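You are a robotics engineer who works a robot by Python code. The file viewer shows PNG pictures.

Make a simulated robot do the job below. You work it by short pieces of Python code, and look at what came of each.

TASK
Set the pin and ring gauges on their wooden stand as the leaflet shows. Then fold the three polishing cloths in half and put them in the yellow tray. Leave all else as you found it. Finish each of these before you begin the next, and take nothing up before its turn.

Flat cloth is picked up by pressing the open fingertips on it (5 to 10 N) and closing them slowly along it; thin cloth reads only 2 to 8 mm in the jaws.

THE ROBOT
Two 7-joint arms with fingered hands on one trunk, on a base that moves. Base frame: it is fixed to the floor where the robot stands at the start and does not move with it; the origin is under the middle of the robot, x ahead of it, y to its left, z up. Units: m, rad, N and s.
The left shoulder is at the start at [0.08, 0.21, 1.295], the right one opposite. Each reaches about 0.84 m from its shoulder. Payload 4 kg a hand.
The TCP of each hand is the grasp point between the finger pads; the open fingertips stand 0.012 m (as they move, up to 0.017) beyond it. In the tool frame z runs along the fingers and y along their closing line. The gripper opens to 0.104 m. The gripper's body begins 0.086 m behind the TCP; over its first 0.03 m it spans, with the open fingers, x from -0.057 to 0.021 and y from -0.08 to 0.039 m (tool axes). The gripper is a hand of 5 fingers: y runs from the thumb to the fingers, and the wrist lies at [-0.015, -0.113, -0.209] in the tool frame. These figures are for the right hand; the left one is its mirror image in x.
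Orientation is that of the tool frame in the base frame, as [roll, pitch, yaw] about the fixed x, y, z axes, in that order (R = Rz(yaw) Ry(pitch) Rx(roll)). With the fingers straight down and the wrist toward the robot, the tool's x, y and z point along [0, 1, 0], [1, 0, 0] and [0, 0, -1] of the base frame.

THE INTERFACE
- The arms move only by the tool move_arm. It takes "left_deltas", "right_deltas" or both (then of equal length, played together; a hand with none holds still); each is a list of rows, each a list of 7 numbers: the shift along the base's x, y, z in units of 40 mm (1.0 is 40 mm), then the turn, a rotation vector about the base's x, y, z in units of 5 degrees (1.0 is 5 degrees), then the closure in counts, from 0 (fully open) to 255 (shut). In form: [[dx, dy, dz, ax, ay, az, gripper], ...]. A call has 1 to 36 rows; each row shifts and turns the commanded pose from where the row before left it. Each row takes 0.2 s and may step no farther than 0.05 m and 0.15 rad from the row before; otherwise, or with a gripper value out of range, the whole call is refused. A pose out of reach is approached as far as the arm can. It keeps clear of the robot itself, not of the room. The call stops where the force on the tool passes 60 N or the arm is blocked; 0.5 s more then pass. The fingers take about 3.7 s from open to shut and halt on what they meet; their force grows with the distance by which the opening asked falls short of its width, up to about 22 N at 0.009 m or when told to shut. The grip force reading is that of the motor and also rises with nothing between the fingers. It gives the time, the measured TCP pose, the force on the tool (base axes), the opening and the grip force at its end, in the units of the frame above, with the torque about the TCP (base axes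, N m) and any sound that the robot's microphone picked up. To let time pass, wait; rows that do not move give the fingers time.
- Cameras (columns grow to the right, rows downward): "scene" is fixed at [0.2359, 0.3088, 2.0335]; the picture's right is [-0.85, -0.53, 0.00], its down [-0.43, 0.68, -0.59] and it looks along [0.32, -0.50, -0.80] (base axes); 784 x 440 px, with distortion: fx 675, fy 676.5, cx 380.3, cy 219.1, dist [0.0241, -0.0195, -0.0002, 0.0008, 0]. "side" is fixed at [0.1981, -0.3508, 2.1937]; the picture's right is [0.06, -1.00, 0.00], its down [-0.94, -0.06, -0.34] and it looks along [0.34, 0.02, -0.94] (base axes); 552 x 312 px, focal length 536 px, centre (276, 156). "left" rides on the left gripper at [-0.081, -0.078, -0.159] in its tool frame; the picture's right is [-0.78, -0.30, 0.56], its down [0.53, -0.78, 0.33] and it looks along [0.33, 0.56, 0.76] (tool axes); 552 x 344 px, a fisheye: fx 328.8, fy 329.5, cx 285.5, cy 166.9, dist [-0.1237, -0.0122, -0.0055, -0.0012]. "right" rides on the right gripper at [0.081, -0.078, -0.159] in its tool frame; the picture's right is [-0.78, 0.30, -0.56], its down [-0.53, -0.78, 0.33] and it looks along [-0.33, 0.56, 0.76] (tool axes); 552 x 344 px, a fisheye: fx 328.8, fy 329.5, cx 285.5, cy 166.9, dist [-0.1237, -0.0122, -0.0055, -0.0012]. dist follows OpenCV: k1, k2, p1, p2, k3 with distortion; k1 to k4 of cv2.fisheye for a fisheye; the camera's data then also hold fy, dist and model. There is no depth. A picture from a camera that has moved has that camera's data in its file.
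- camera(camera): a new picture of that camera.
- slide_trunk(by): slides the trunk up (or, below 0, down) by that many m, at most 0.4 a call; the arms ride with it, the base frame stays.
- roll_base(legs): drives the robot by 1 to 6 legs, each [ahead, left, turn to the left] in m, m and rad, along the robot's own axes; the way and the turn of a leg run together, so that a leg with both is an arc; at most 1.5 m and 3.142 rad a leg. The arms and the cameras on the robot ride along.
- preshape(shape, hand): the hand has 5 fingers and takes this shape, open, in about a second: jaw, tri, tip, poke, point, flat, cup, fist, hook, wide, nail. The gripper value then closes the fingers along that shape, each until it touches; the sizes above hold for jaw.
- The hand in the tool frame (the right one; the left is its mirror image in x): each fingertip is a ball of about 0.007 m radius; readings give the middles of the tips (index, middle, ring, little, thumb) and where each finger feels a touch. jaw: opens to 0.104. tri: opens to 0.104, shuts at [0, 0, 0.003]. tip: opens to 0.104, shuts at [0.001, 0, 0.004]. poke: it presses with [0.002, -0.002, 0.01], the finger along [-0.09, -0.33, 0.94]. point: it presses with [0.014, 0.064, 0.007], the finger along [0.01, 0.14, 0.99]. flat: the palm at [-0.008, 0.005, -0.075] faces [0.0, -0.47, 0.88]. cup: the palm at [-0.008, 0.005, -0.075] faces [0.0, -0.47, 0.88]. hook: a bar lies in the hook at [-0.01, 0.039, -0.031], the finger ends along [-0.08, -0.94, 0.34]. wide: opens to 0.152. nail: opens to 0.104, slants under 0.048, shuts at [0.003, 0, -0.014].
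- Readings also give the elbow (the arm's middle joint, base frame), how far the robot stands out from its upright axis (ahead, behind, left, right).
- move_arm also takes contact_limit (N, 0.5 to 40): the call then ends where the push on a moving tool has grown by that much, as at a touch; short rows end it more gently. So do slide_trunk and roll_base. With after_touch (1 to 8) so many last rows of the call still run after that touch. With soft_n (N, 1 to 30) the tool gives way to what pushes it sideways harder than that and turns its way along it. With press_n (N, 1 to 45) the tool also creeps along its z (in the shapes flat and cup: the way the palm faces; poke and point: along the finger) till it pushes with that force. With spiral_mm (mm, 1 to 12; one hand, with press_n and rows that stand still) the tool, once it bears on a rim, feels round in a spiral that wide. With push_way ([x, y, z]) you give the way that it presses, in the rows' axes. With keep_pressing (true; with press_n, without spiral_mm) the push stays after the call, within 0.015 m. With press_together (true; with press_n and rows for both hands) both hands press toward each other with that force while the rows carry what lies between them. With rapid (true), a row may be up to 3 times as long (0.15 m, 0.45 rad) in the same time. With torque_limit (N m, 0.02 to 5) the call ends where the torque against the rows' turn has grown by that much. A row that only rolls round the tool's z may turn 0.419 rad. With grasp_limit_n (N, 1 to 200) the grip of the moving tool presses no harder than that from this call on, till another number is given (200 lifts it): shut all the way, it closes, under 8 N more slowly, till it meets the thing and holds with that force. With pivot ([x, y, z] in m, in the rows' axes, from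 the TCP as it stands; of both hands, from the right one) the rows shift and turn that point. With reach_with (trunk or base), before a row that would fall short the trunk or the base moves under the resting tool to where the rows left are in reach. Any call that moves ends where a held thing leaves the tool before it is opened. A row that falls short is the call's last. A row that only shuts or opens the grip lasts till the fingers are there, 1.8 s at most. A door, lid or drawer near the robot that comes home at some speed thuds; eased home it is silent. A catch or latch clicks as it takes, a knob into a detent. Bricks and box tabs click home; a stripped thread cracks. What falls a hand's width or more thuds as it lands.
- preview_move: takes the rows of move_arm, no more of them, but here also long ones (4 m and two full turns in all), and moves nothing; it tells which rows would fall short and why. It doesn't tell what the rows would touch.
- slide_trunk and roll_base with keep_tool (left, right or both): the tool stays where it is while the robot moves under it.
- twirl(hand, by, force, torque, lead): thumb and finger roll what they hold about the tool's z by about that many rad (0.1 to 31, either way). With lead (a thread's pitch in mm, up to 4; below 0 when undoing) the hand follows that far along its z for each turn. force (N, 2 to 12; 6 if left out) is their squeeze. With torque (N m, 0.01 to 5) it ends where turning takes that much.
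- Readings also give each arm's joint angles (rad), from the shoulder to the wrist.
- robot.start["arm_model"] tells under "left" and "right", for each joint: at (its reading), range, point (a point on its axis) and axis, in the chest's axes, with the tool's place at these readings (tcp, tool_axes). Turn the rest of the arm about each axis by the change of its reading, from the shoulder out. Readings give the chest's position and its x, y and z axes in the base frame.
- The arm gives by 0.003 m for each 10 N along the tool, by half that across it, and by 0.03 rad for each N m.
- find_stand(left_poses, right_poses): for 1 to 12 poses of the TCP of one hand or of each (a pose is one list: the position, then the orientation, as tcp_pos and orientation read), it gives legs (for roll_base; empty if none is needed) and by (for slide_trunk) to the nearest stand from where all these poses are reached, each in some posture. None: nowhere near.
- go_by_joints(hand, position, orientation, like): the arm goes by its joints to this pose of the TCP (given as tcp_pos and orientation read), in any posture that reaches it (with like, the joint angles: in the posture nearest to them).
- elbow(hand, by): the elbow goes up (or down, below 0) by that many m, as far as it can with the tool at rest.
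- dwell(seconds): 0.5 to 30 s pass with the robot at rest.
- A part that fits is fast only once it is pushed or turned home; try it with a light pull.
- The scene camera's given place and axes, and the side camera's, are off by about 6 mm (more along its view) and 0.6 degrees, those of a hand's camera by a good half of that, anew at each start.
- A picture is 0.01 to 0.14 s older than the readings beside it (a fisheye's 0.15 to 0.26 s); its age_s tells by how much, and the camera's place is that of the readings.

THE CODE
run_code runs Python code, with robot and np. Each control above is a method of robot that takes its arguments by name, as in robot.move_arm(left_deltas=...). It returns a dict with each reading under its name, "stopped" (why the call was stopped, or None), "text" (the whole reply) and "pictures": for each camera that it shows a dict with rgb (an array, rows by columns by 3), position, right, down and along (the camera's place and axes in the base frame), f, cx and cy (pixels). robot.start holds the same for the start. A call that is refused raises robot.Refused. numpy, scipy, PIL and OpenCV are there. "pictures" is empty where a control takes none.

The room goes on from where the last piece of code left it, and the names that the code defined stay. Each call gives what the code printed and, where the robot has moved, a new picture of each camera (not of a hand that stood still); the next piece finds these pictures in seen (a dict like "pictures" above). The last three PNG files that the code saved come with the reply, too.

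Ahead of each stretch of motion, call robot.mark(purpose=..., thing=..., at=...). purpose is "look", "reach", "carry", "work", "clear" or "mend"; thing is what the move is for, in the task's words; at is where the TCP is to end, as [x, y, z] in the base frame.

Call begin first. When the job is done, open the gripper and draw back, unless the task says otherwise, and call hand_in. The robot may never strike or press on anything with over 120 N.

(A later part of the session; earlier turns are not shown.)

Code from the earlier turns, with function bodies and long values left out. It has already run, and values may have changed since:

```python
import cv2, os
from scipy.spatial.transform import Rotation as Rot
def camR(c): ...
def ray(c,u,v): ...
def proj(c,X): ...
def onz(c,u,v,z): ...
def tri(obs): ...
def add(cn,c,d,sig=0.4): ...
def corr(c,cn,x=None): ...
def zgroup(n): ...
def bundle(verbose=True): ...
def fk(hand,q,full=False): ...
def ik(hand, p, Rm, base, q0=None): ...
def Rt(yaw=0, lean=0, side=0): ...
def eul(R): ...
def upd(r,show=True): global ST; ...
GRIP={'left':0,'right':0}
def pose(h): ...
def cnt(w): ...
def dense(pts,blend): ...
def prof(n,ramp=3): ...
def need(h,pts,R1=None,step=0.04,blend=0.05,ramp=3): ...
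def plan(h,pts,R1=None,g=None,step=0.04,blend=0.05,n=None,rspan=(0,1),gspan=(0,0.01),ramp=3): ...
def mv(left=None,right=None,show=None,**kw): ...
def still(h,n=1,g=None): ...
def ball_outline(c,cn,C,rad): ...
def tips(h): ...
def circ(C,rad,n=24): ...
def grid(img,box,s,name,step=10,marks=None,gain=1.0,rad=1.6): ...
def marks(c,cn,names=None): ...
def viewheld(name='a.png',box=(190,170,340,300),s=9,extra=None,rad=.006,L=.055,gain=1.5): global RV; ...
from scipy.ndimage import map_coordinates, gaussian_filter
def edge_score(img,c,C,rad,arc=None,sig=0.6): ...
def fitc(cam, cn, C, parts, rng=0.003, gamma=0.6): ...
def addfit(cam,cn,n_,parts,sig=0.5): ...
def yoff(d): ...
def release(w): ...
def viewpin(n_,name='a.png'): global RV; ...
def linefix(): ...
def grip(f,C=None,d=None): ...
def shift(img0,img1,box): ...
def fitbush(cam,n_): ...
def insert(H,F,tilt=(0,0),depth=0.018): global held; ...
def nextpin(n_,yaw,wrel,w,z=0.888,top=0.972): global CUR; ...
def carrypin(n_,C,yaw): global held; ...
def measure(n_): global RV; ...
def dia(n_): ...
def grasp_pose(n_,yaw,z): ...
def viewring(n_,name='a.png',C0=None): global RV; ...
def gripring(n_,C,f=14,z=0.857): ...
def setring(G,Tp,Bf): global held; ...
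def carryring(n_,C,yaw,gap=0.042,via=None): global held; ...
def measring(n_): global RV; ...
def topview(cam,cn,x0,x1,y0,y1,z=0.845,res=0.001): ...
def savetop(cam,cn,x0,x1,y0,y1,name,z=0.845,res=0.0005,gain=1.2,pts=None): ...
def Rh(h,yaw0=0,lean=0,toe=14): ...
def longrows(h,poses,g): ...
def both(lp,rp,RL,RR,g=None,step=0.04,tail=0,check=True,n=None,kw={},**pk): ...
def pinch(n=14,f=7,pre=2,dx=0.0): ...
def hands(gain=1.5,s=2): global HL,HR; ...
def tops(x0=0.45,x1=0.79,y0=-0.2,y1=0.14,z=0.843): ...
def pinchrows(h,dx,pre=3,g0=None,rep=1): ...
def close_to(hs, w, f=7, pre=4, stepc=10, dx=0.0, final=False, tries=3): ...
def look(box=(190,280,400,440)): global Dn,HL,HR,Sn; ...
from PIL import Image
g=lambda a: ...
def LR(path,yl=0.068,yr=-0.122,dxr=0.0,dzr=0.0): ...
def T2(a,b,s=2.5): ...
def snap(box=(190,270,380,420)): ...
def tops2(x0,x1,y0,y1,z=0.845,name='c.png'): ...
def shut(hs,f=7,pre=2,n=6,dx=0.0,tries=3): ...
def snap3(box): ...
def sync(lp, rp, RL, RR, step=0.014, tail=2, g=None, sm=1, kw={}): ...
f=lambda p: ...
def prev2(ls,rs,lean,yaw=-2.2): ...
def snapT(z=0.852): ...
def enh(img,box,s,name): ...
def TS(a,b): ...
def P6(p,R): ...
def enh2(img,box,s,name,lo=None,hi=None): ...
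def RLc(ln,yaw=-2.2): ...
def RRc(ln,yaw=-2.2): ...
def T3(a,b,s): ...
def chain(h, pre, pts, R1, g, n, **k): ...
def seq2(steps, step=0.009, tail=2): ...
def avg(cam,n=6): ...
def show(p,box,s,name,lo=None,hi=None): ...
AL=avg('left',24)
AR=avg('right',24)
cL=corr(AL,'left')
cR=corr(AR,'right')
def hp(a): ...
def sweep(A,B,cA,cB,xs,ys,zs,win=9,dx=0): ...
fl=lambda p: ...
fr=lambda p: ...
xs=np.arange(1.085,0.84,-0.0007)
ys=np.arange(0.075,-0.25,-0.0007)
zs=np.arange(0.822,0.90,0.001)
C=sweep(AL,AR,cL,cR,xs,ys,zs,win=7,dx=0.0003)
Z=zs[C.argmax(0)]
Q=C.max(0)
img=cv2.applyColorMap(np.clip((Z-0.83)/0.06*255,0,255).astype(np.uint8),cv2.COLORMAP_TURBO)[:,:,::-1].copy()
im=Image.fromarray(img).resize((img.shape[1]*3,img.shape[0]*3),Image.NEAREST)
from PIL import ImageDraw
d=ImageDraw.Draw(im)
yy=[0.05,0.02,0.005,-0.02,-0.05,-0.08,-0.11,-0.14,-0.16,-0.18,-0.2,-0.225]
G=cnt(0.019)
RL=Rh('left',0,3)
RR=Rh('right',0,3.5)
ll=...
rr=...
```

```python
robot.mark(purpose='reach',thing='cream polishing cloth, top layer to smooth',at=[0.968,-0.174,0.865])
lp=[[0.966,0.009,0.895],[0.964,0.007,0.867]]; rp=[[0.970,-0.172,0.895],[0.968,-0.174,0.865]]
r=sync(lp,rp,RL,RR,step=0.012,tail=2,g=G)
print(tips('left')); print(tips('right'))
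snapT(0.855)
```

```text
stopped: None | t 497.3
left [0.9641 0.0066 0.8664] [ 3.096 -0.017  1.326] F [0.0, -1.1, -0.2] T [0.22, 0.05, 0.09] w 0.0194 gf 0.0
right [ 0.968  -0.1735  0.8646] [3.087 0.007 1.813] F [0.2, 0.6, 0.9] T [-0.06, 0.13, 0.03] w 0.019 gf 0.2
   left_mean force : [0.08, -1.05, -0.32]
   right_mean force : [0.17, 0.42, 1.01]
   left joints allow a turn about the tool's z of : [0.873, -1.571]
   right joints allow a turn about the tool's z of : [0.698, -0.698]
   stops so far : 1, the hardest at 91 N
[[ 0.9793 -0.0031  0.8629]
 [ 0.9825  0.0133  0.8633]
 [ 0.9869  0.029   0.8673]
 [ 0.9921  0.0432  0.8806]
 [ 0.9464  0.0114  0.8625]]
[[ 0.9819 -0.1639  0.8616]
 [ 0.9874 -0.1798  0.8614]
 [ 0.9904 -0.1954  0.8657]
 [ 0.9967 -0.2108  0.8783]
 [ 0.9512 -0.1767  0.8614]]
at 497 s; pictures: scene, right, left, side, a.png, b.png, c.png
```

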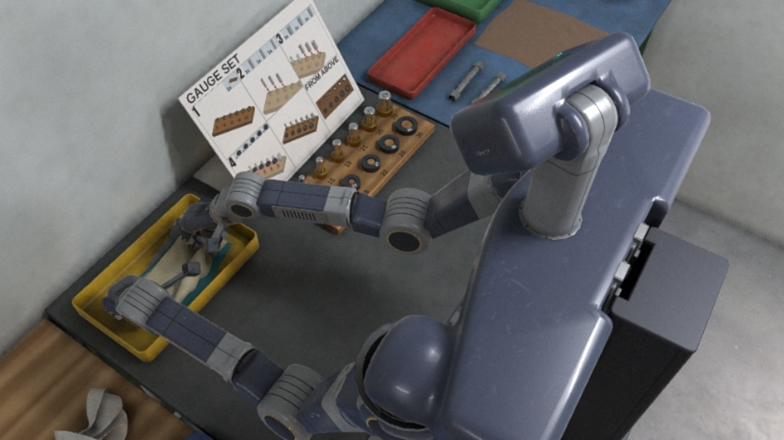

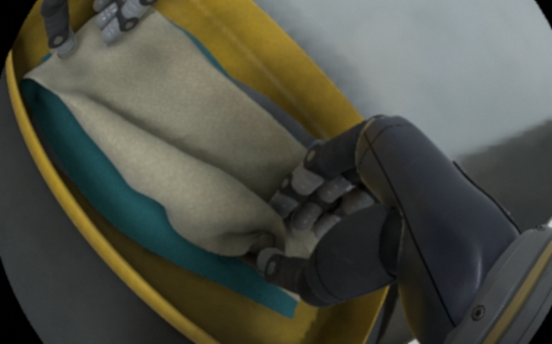

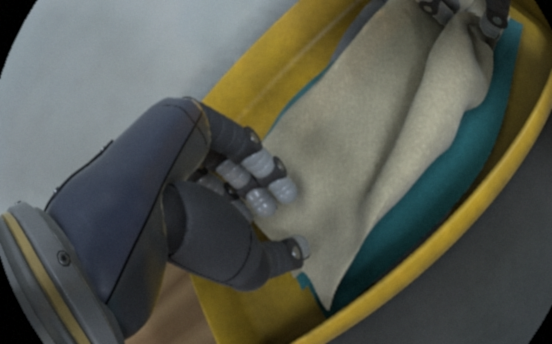

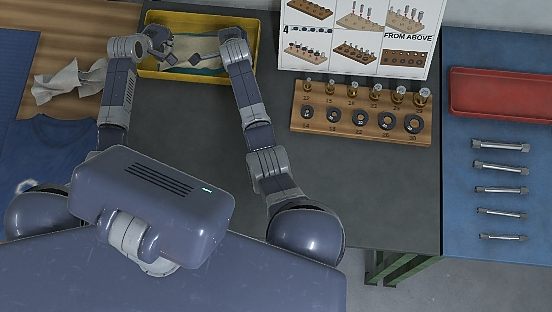

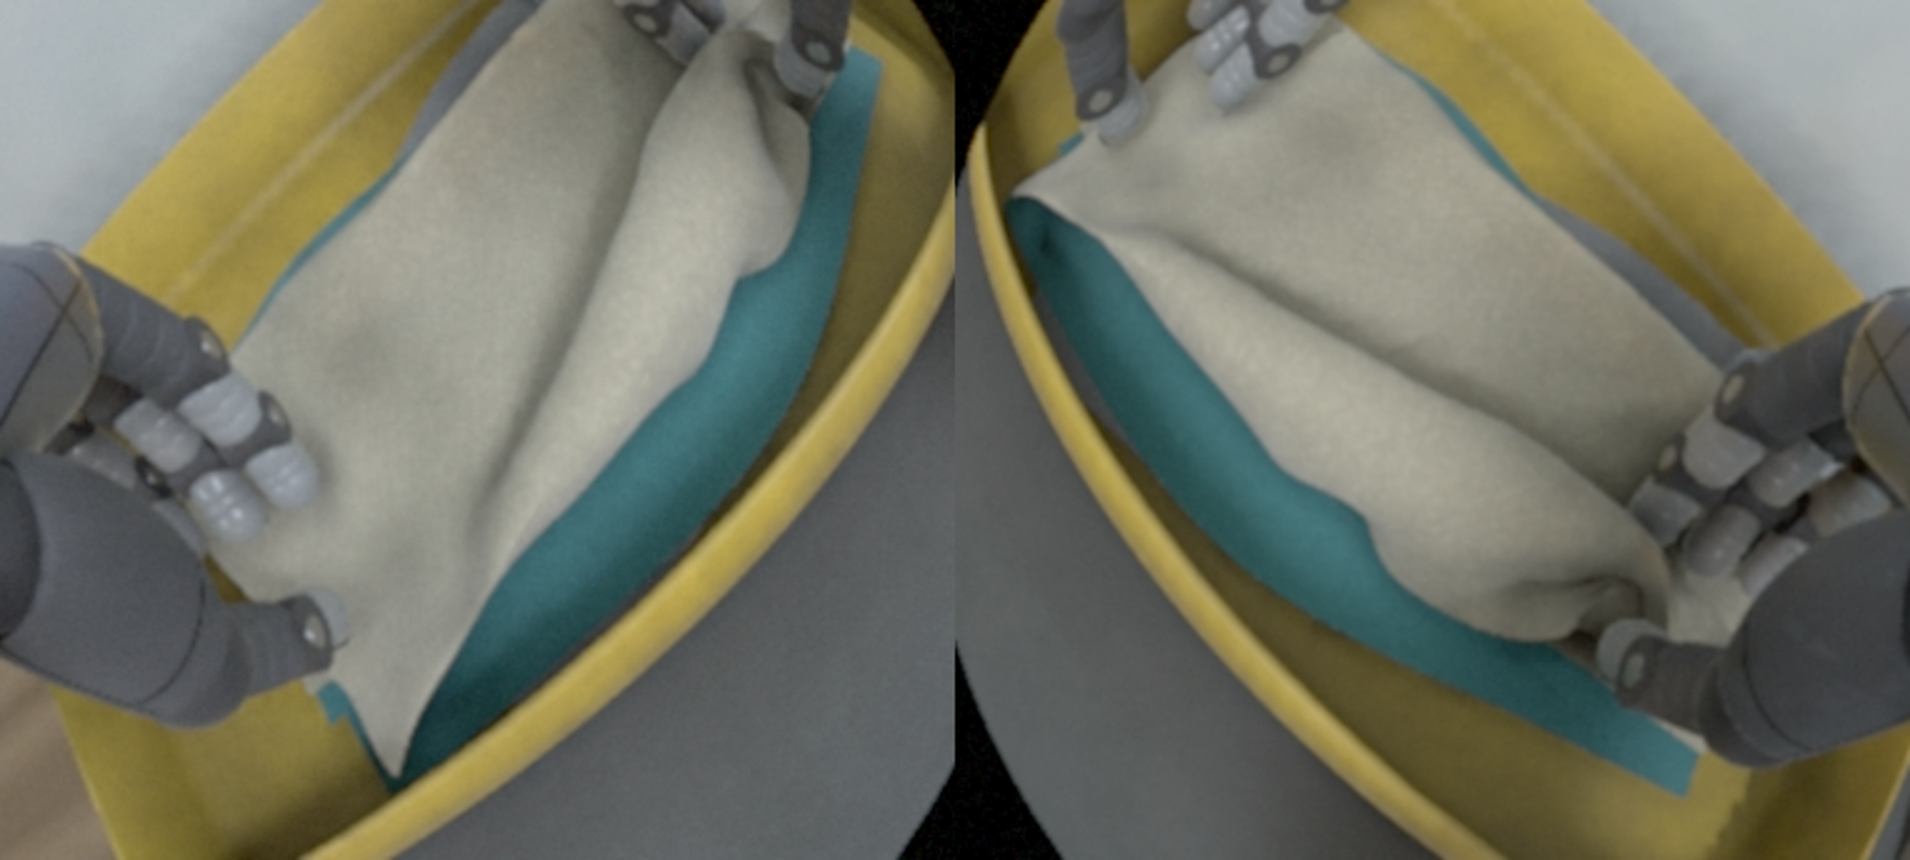

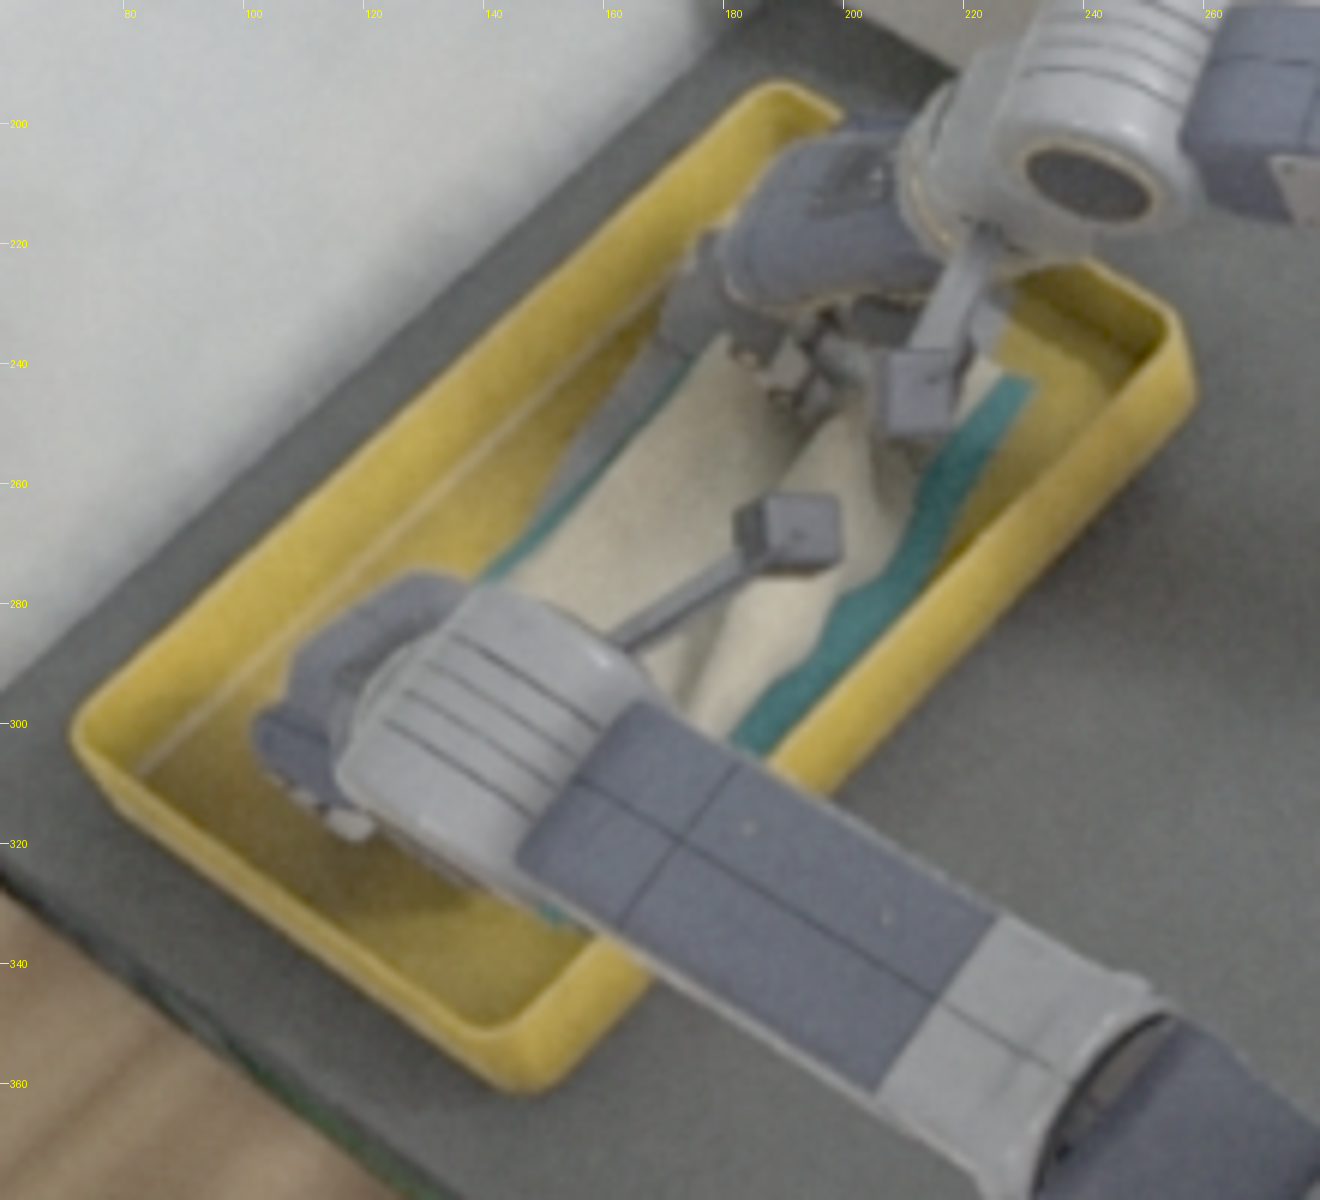

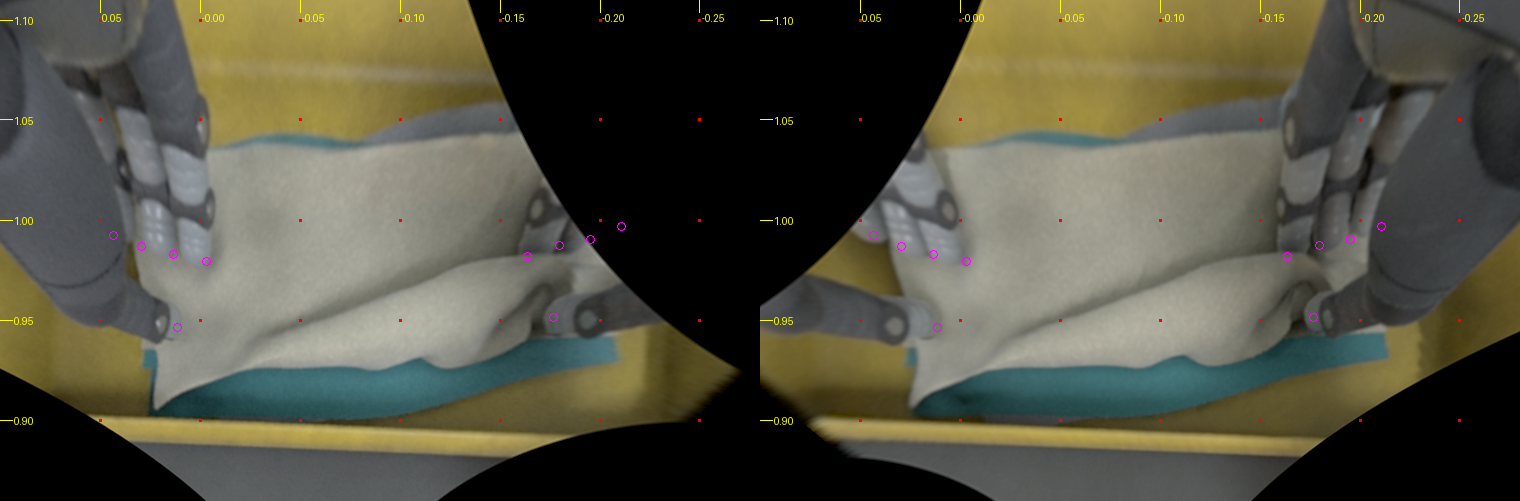

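```python
robot.mark(purpose='work',thing='cream polishing cloth, smooth the top layer toward the fold',at=[0.988,-0.169,0.86])
r=mv(right=still('right',4),press_n=4.5)
print(tips('right'))
```

```text
stopped: None | t 498.5
right [ 0.9682 -0.1739  0.8608] [3.087 0.009 1.813] F [0.2, -0.1, 1.4] T [0.22, 0.07, 0.04] w 0.019 gf 0.0
   left_mean force : [-0.07, -1.06, -0.14]
   right_mean force : [0.21, 0.06, 1.09]
   right joints allow a turn about the tool's z of : [0.698, -0.698]
   stops so far : 1, the hardest at 91 N
[[ 0.9821 -0.1643  0.8578]
 [ 0.9876 -0.1802  0.8576]
 [ 0.9906 -0.1958  0.8619]
 [ 0.9969 -0.2112  0.8745]
 [ 0.9514 -0.1771  0.8576]]
at 499 s; pictures: scene, right, side
```

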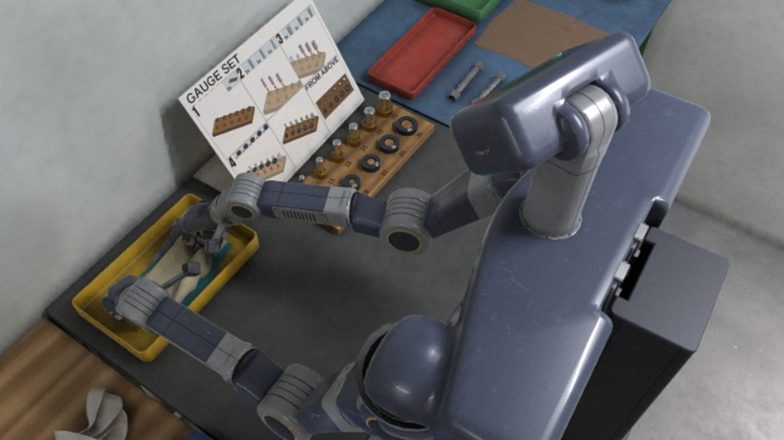

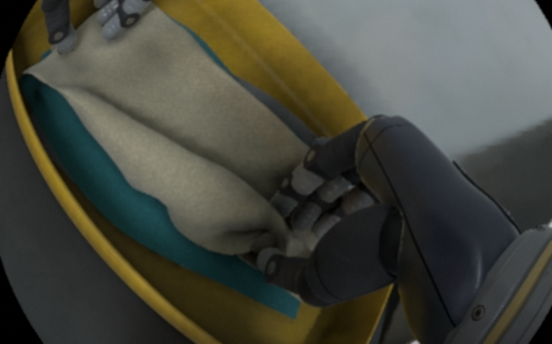

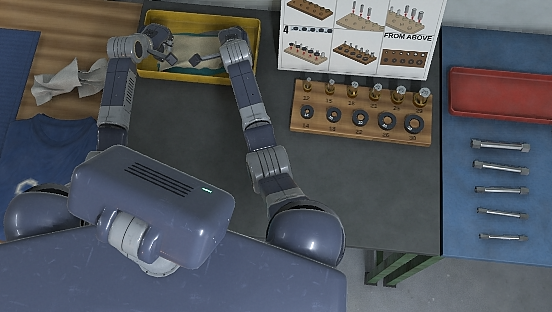

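```python
def stroke(n,lx,lz,rz,dw=0.004,pre=(0,0)):
    ty=pose('right')[1][:,1]; w0=(255-GRIP['right'])/255*0.104
    ll=[[0,0,pre[0]/0.04,0,0,0,GRIP['left']]]; rr=[[0,0,pre[1]/0.04,0,0,0,GRIP['right']]]
    for i in range(n):
        ll.append([lx/n/0.04,0,lz/n/0.04,0,0,0,GRIP['left']])
        rr.append([ty[0]*dw/2/0.04,ty[1]*dw/2/0.04*0.5,rz/n/0.04,0,0,0,cnt(w0+dw*(i+1))])
    ll+=still('left',2); rr+=still('right',2,rr[-1][6])
    return mv(ll,rr)
r=stroke(4,0.013,0,0,pre=(-0.003,-0.0015))
print(tips('left')); print(tips('right'))
snapT(0.855)
```

```text
stopped: None | t 500.4
left [0.9771 0.0064 0.8635] [ 3.096 -0.016  1.325] F [-1.1, -1.3, 0.0] T [0.29, -0.26, 0.06] w 0.0194 gf 0.0
right [ 0.9757 -0.1734  0.8587] [3.089 0.009 1.813] F [-0.5, 0.1, 1.9] T [0.0, 0.08, -0.16] w 0.0342 gf 2.9
   left_mean force : [-1.07, -1.33, -0.01]
   right_mean force : [-0.09, 0.38, 2.46]
   left joints allow a turn about the tool's z of : [0.698, -1.396]
   right joints allow a turn about the tool's z of : [0.698, -0.524]
   stops so far : 1, the hardest at 91 N
[[ 0.9923 -0.0033  0.86  ]
 [ 0.9955  0.0131  0.8604]
 [ 0.9999  0.0288  0.8644]
 [ 1.0051  0.043   0.8776]
 [ 0.9594  0.0112  0.8596]]
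[[ 0.9943 -0.1632  0.8564]
 [ 1.0001 -0.178   0.8577]
 [ 1.0011 -0.1948  0.8599]
 [ 1.006  -0.2108  0.8722]
 [ 0.9555 -0.178   0.857 ]]
at 501 s; pictures: scene, right, left, side, a.png, b.png, c.png
```

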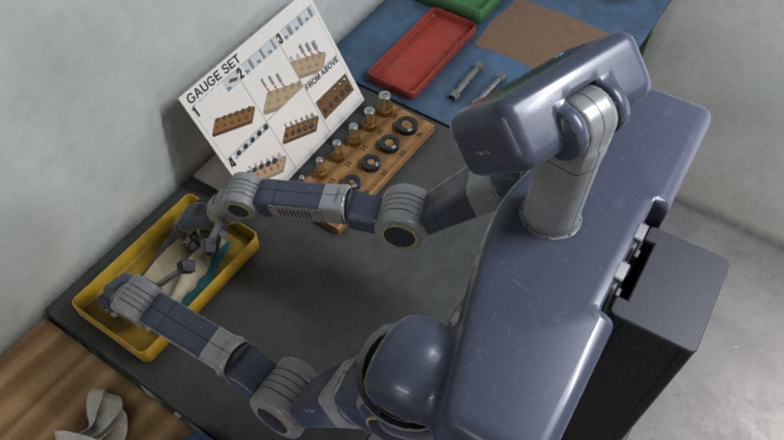

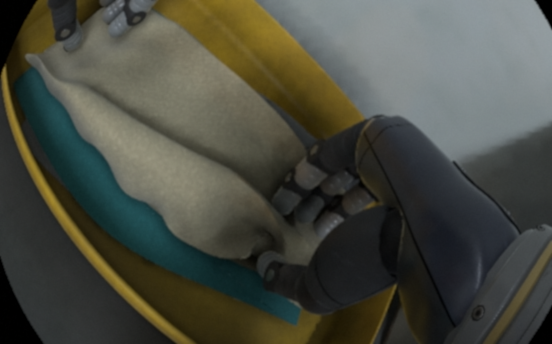

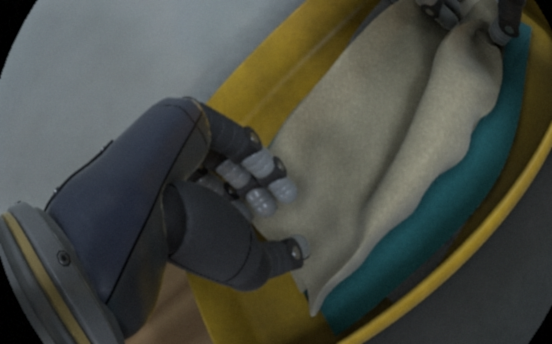

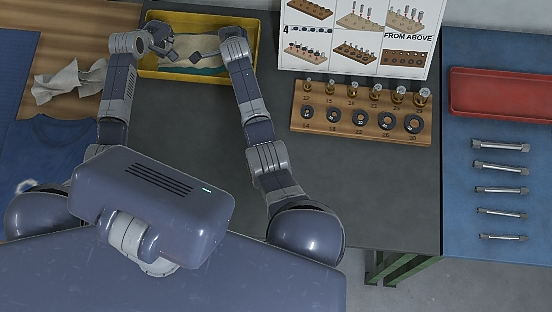

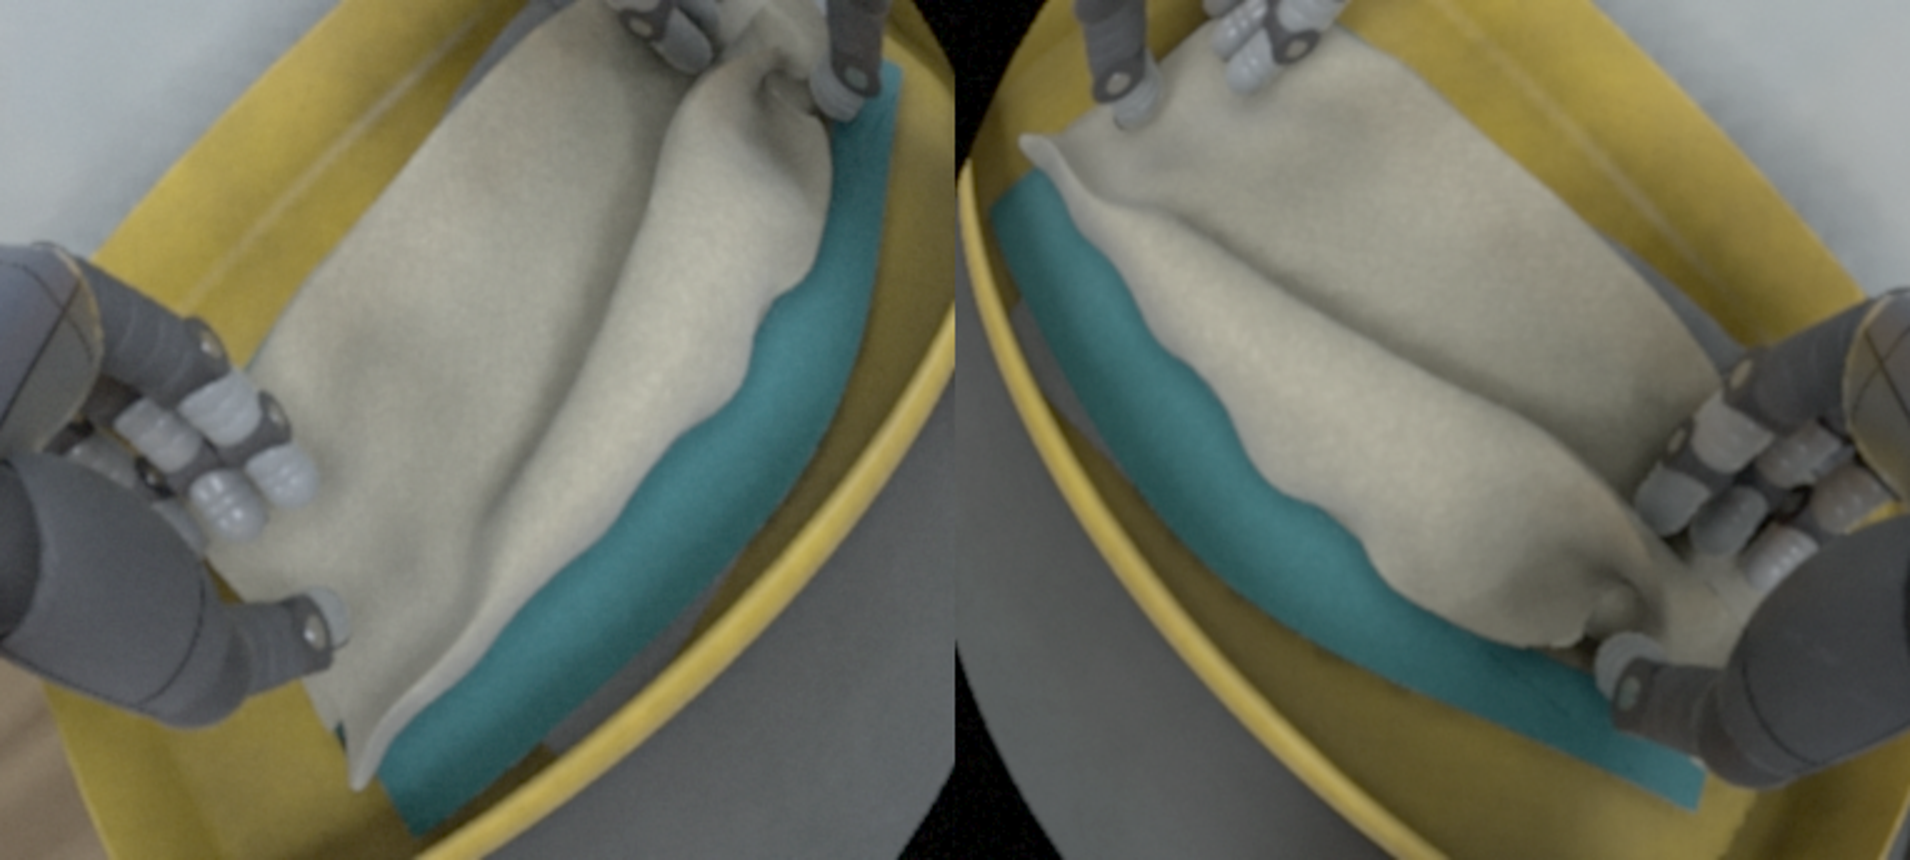

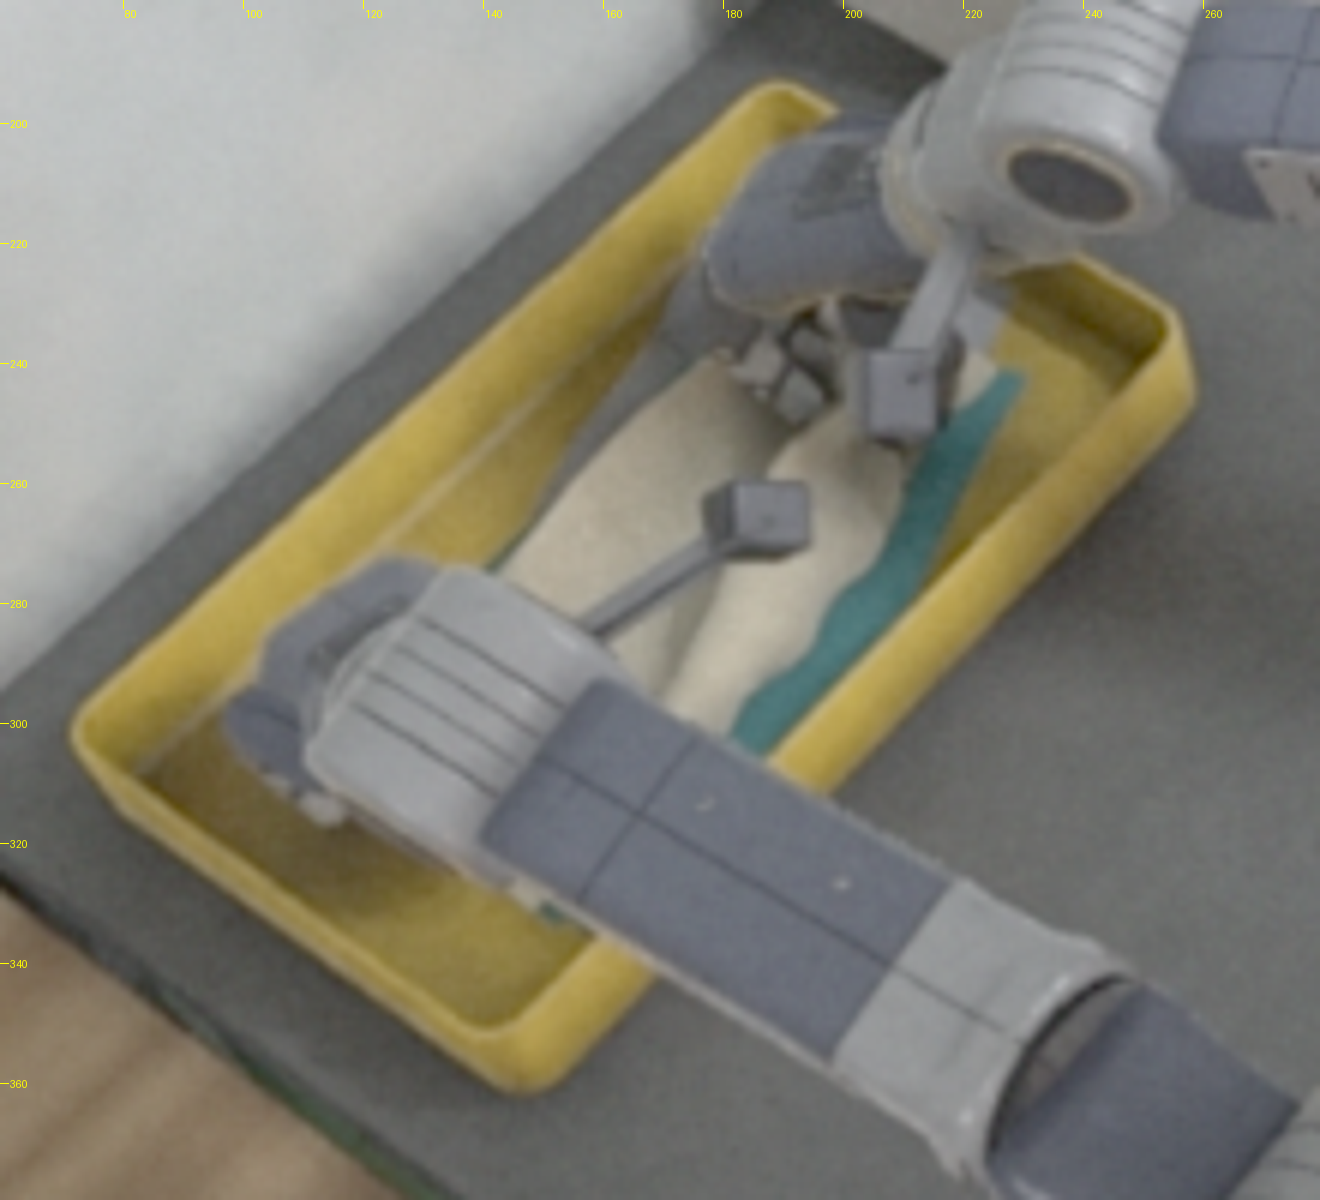

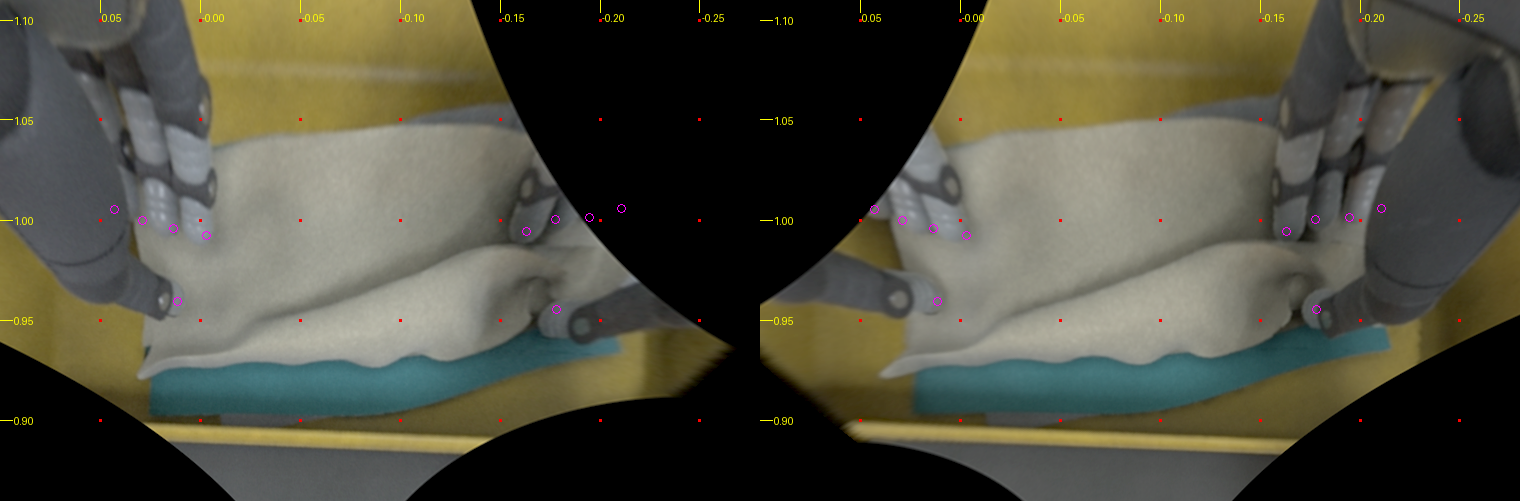

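```python
def hmap(n=16,name='a.png',win=5,yy=[0.02,0.005,-0.02,-0.05,-0.08,-0.11,-0.14,-0.16,-0.18,-0.2],x0=1.075,x1=0.895):
    global AL,AR,cL,cR,Z,Q,xs,ys
    AL=avg('left',n); AR=avg('right',n); cL=corr(AL,'left'); cR=corr(AR,'right')
    xs=np.arange(x0,x1,-0.0007); ys=np.arange(0.06,-0.24,-0.0007); zs=np.arange(0.83,0.895,0.001)
    best=None
    for dx in (-0.0005,0.0003,0.001):
        C=sweep(AL,AR,cL,cR,xs,ys,zs,win=win,dx=dx); s=C.max(0)[60:170,100:300].mean()
        if best is None or s>best[0]: best=(s,dx,C)
    C=best[2]; print(best[:2]); Z=zs[C.argmax(0)]; Q=C.max(0)
    img=cv2.applyColorMap(np.clip((Z-0.83)/0.06*255,0,255).astype(np.uint8),cv2.COLORMAP_TURBO)[:,:,::-1].copy(); img[Q<0.5]=0
    im=Image.fromarray(img).resize((img.shape[1]*3,img.shape[0]*3),Image.NEAREST); d=ImageDraw.Draw(im)
    for x in np.arange(0.9,1.076,0.025):
        v=(xs[0]-x)/0.0007*3; d.line([(0,v),(15,v)],fill='white'); d.text((18,v-5),'%.3f'%x,fill='white')
    for y in np.arange(-0.2,0.06,0.05):
        u=(ys[0]-y)/0.0007*3; d.line([(u,0),(u,15)],fill='white'); d.text((u-10,18),'%.2f'%y,fill='white')
    im.save(name)
    print('      ',' '.join('%6.3f'%y for y in yy))
    for x in np.arange(1.06,0.9,-0.006):
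        i=np.argmin(abs(xs-x)); print('%.3f '%x,' '.join(('%6.0f'%(Z[i,j]*1000) if Q[i,j]>0.5 else '     -') for j in [np.argmin(abs(ys-y)) for y in yy]))
hmap()
show(AL,(250,0,552,340),4,'b.png',lo=30); show(AR,(0,0,330,335),4,'c.png',lo=30)
```

```text
(np.float32(0.5393072), 0.001)
        0.020  0.005 -0.020 -0.050 -0.080 -0.110 -0.140 -0.160 -0.180 -0.200
1.060       -      -    868    860    861    860    843    848      -      -
1.054       -      -    871      -    866      -    848    852      -      -
1.048       -      -    873      -      -      -    853      -      -      -
1.042       -      -      -      -      -    889    858      -      -      -
1.036       -      -      -      -    872      -    863      -      -      -
1.030       -      -    872      -    877      -      -    830      -      -
1.024       -      -    874    877    882      -      -      -      -      -
1.018       -      -    877    880    886      -      -      -      -      -
1.012       -      -    879    880    892      -      -    830      -      -
1.006       -      -    883    894    895    858      -    830    830      -
1.000     871      -    871    862    895      -      -    832      -      -
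0.994     871      -      -    862    855      -    852    838      -      -
0.988     856    869      -      -    853      -    858    849      -      -
0.982     839    869      -      -    853      -    863    857      -    847
0.976     841    857    865      -      -    876    866    861      -      -
0.970     832      -    865    860      -    879    874    851    855      -
0.964       -      -    864    861      -    880      -      -      -      -
0.958       -      -    864      -    875    879      -    853      -      -
0.952       -    886    865    877    880      -      -    855    846      -
0.946     835    859    867    879    880    834    851    856    844      -
0.940     835    860    830    881    879    843    851    856      -      -
0.934     830    864    832    880    847    849    853    857    874    887
0.928     836    850    853    851    848    846    854      -    895    843
0.922     854    851    851    849    847    846    845    841    834    859
0.916     863    864    894    849    847    846    844    842      -      -
0.910     830    849    850    849    847    846    843    843      -      -
0.904     846    851    851    847    847    847      -    843      -      -
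at 501 s; pictures: a.png, b.png, c.png
```

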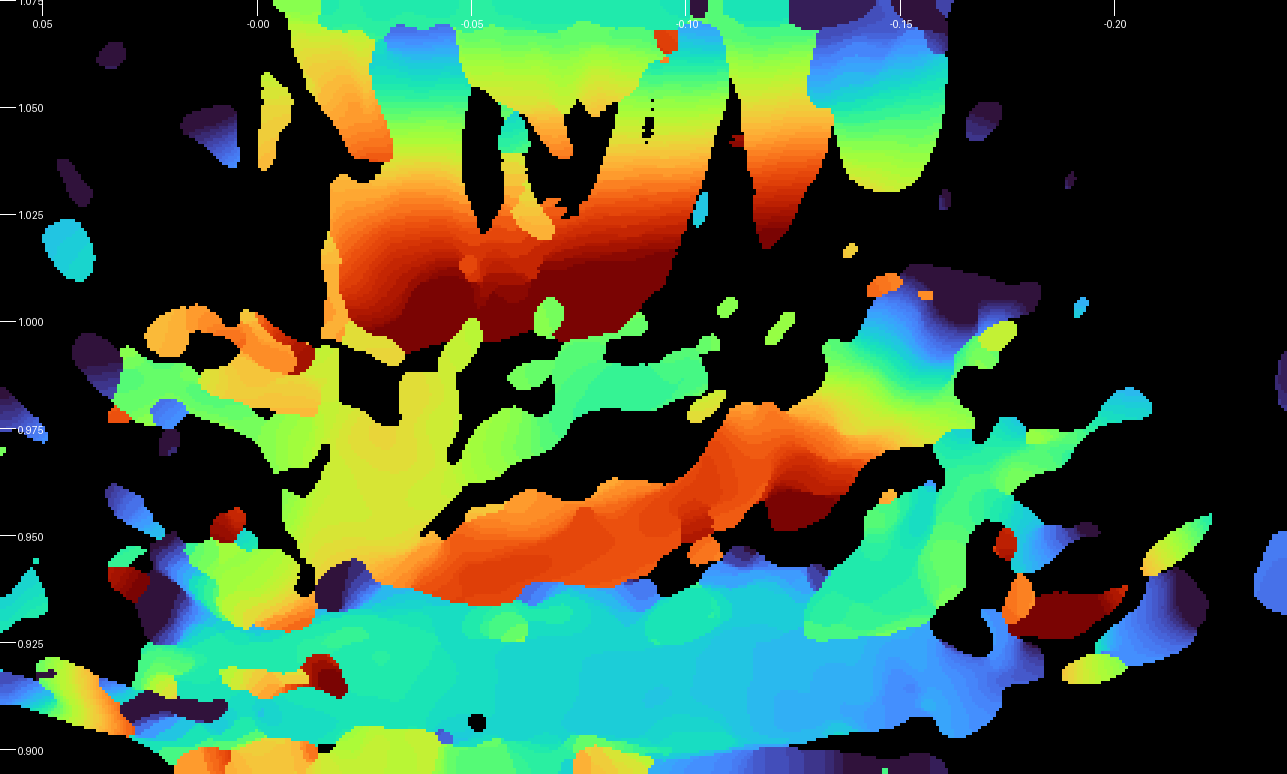

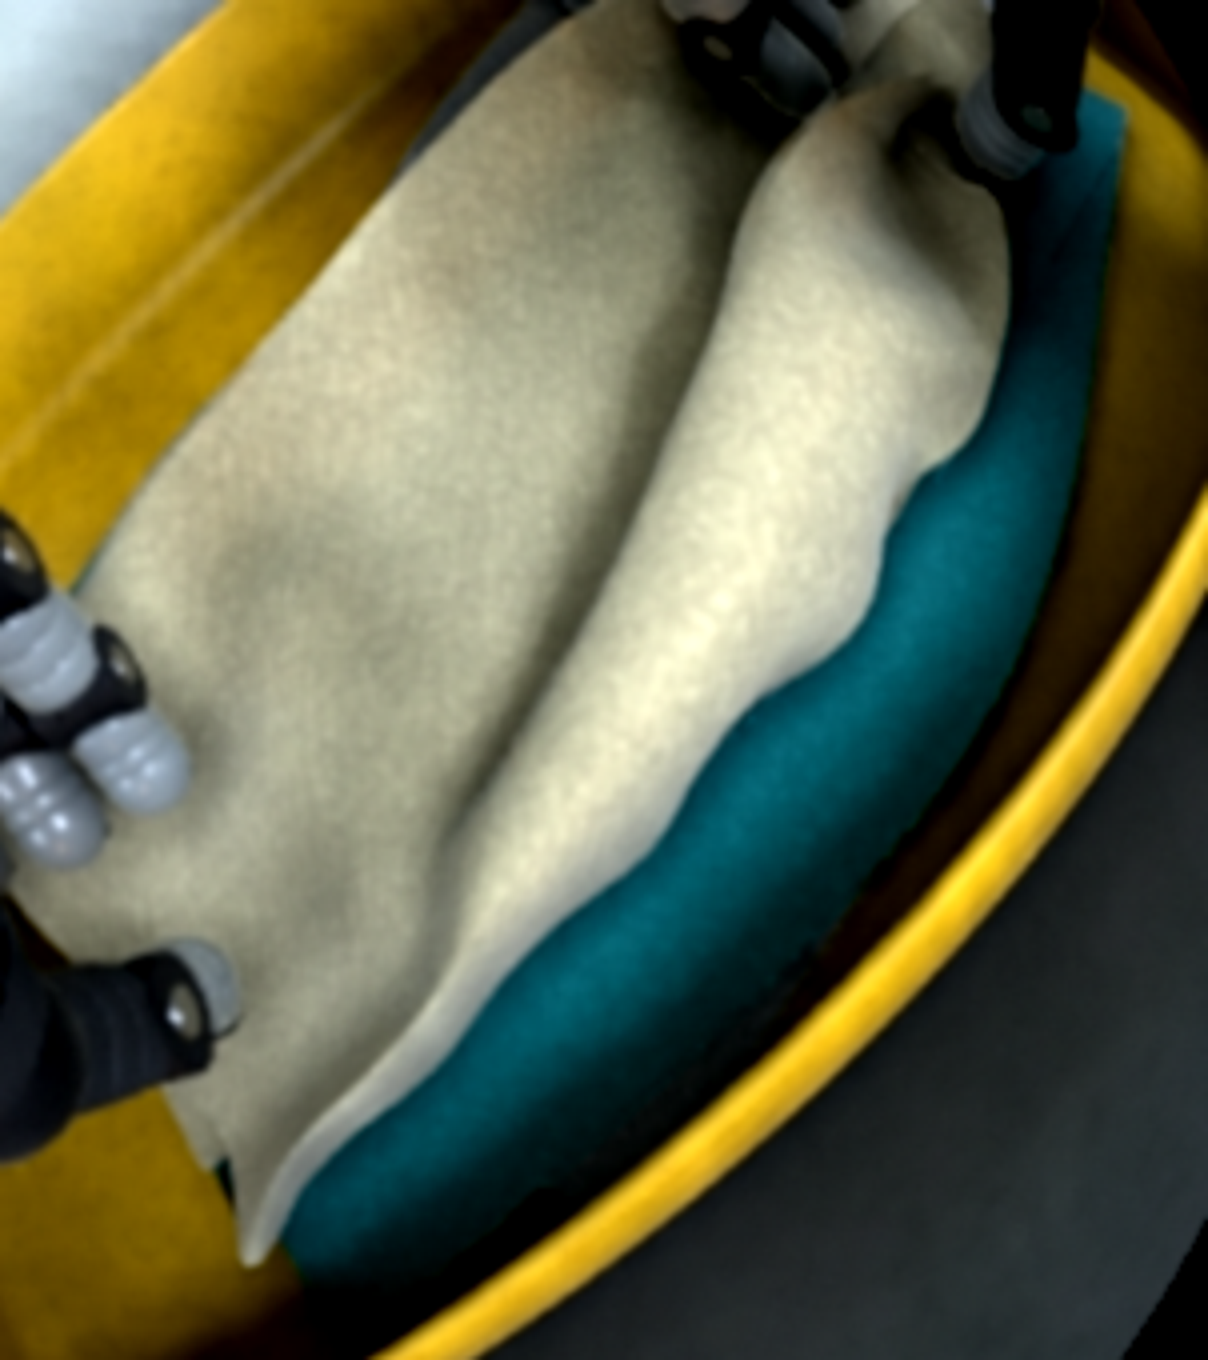

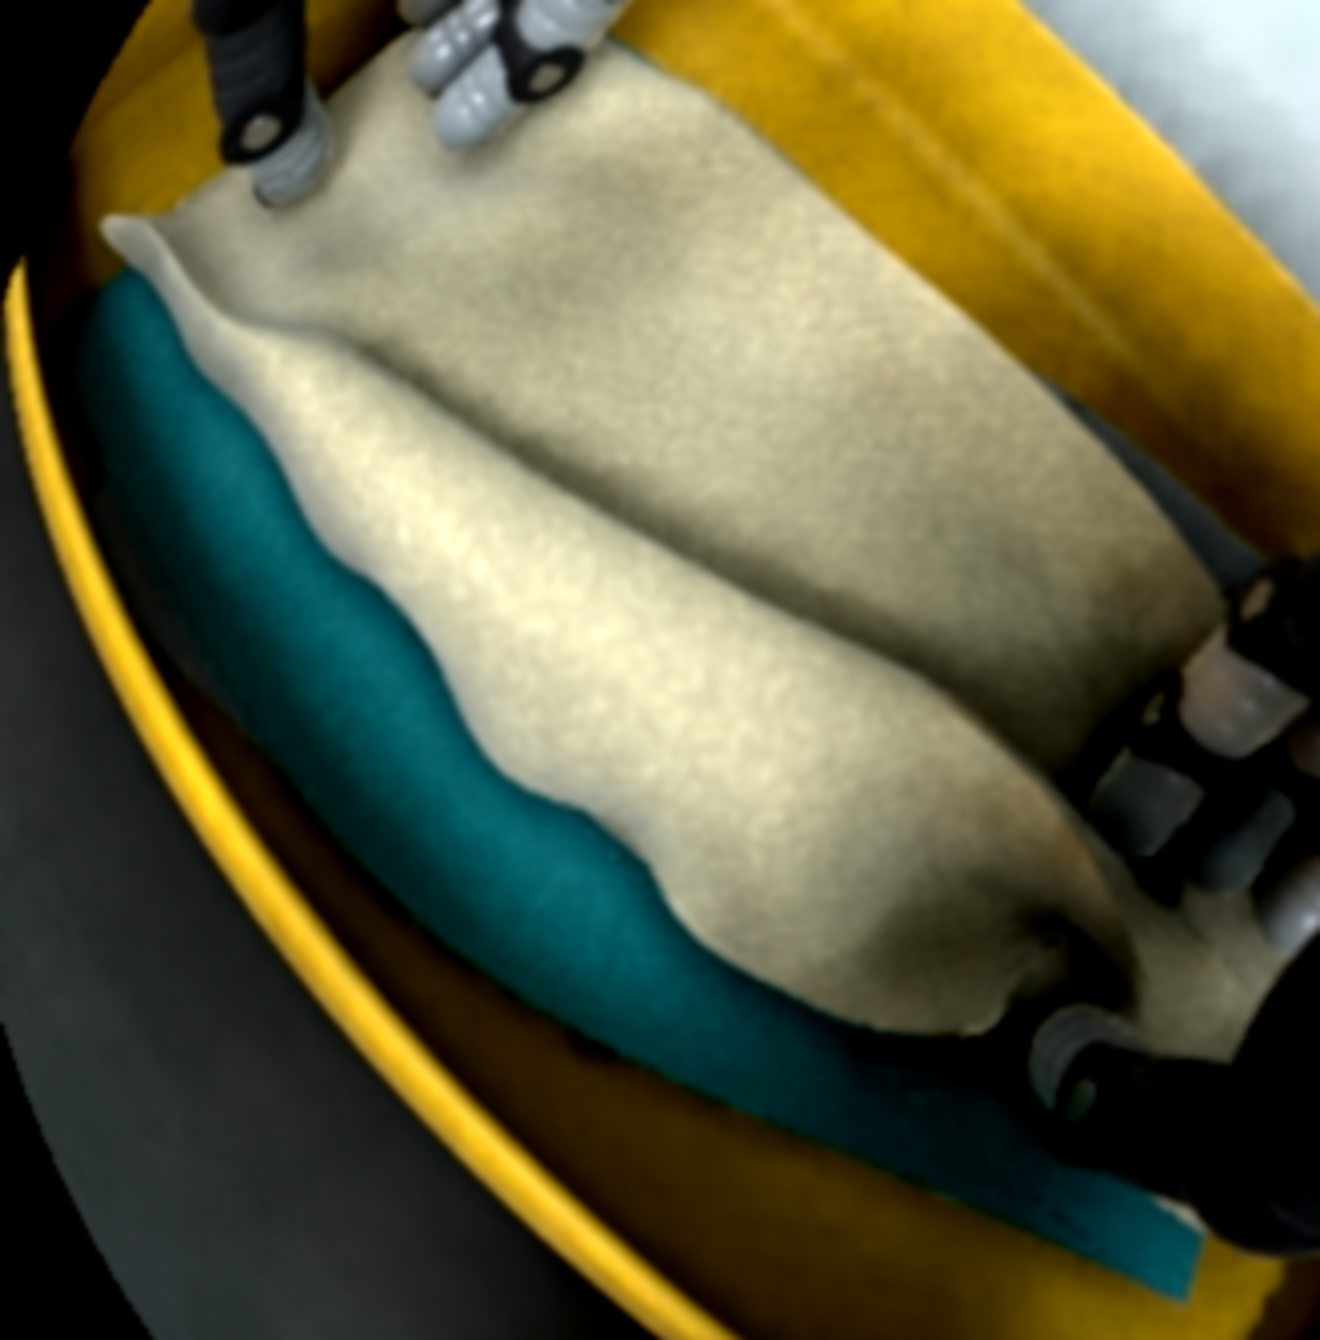

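```python
def stroke2(n,lx,lz,rz,dw=0.004,f=0.42):
    ty=pose('right')[1][:,1]; w0=(255-GRIP['right'])/255*0.104
    ll=[];rr=[]
    for i in range(n):
        ll.append([lx/n/0.04,0,lz/n/0.04,0,0,0,GRIP['left']])
        rr.append([ty[0]*dw*f/0.04,ty[1]*dw*f/0.04*0.5,rz/n/0.04,0,0,0,cnt(w0+dw*(i+1))])
    ll+=still('left',2); rr+=still('right',2,rr[-1][6])
    return mv(ll,rr)
r=stroke2(5,0.016,0.0005,0.0005)
print(tips('left')); print(tips('right'))
snapT(0.855)
```

```text
stopped: None | t 502.5
left [0.9925 0.0068 0.8642] [ 3.096 -0.017  1.326] F [-0.2, -1.7, 0.3] T [0.23, -0.02, 0.3] w 0.0194 gf 0.0
right [ 0.9834 -0.1715  0.8594] [3.091 0.009 1.813] F [-0.9, -0.2, 3.3] T [-0.02, 0.05, 0.04] w 0.0488 gf 3.7
   left_mean force : [-0.19, -1.65, 0.12]
   right_mean force : [-0.2, -0.28, 3.54]
   left joints allow a turn about the tool's z of : [0.524, -1.222]
   right joints allow a turn about the tool's z of : [0.524, -0.524]
   stops so far : 1, the hardest at 91 N
[[ 1.0077 -0.0029  0.8607]
 [ 1.0109  0.0135  0.8611]
 [ 1.0153  0.0292  0.8651]
 [ 1.0205  0.0434  0.8784]
 [ 0.9748  0.0116  0.8603]]
[[ 1.0133 -0.1579  0.8579]
 [ 1.0161 -0.1752  0.8577]
 [ 1.0182 -0.1906  0.8615]
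 [ 1.0245 -0.2056  0.8731]
 [ 0.9561 -0.1782  0.8566]]
at 503 s; pictures: scene, right, left, side, a.png, b.png, c.png
```

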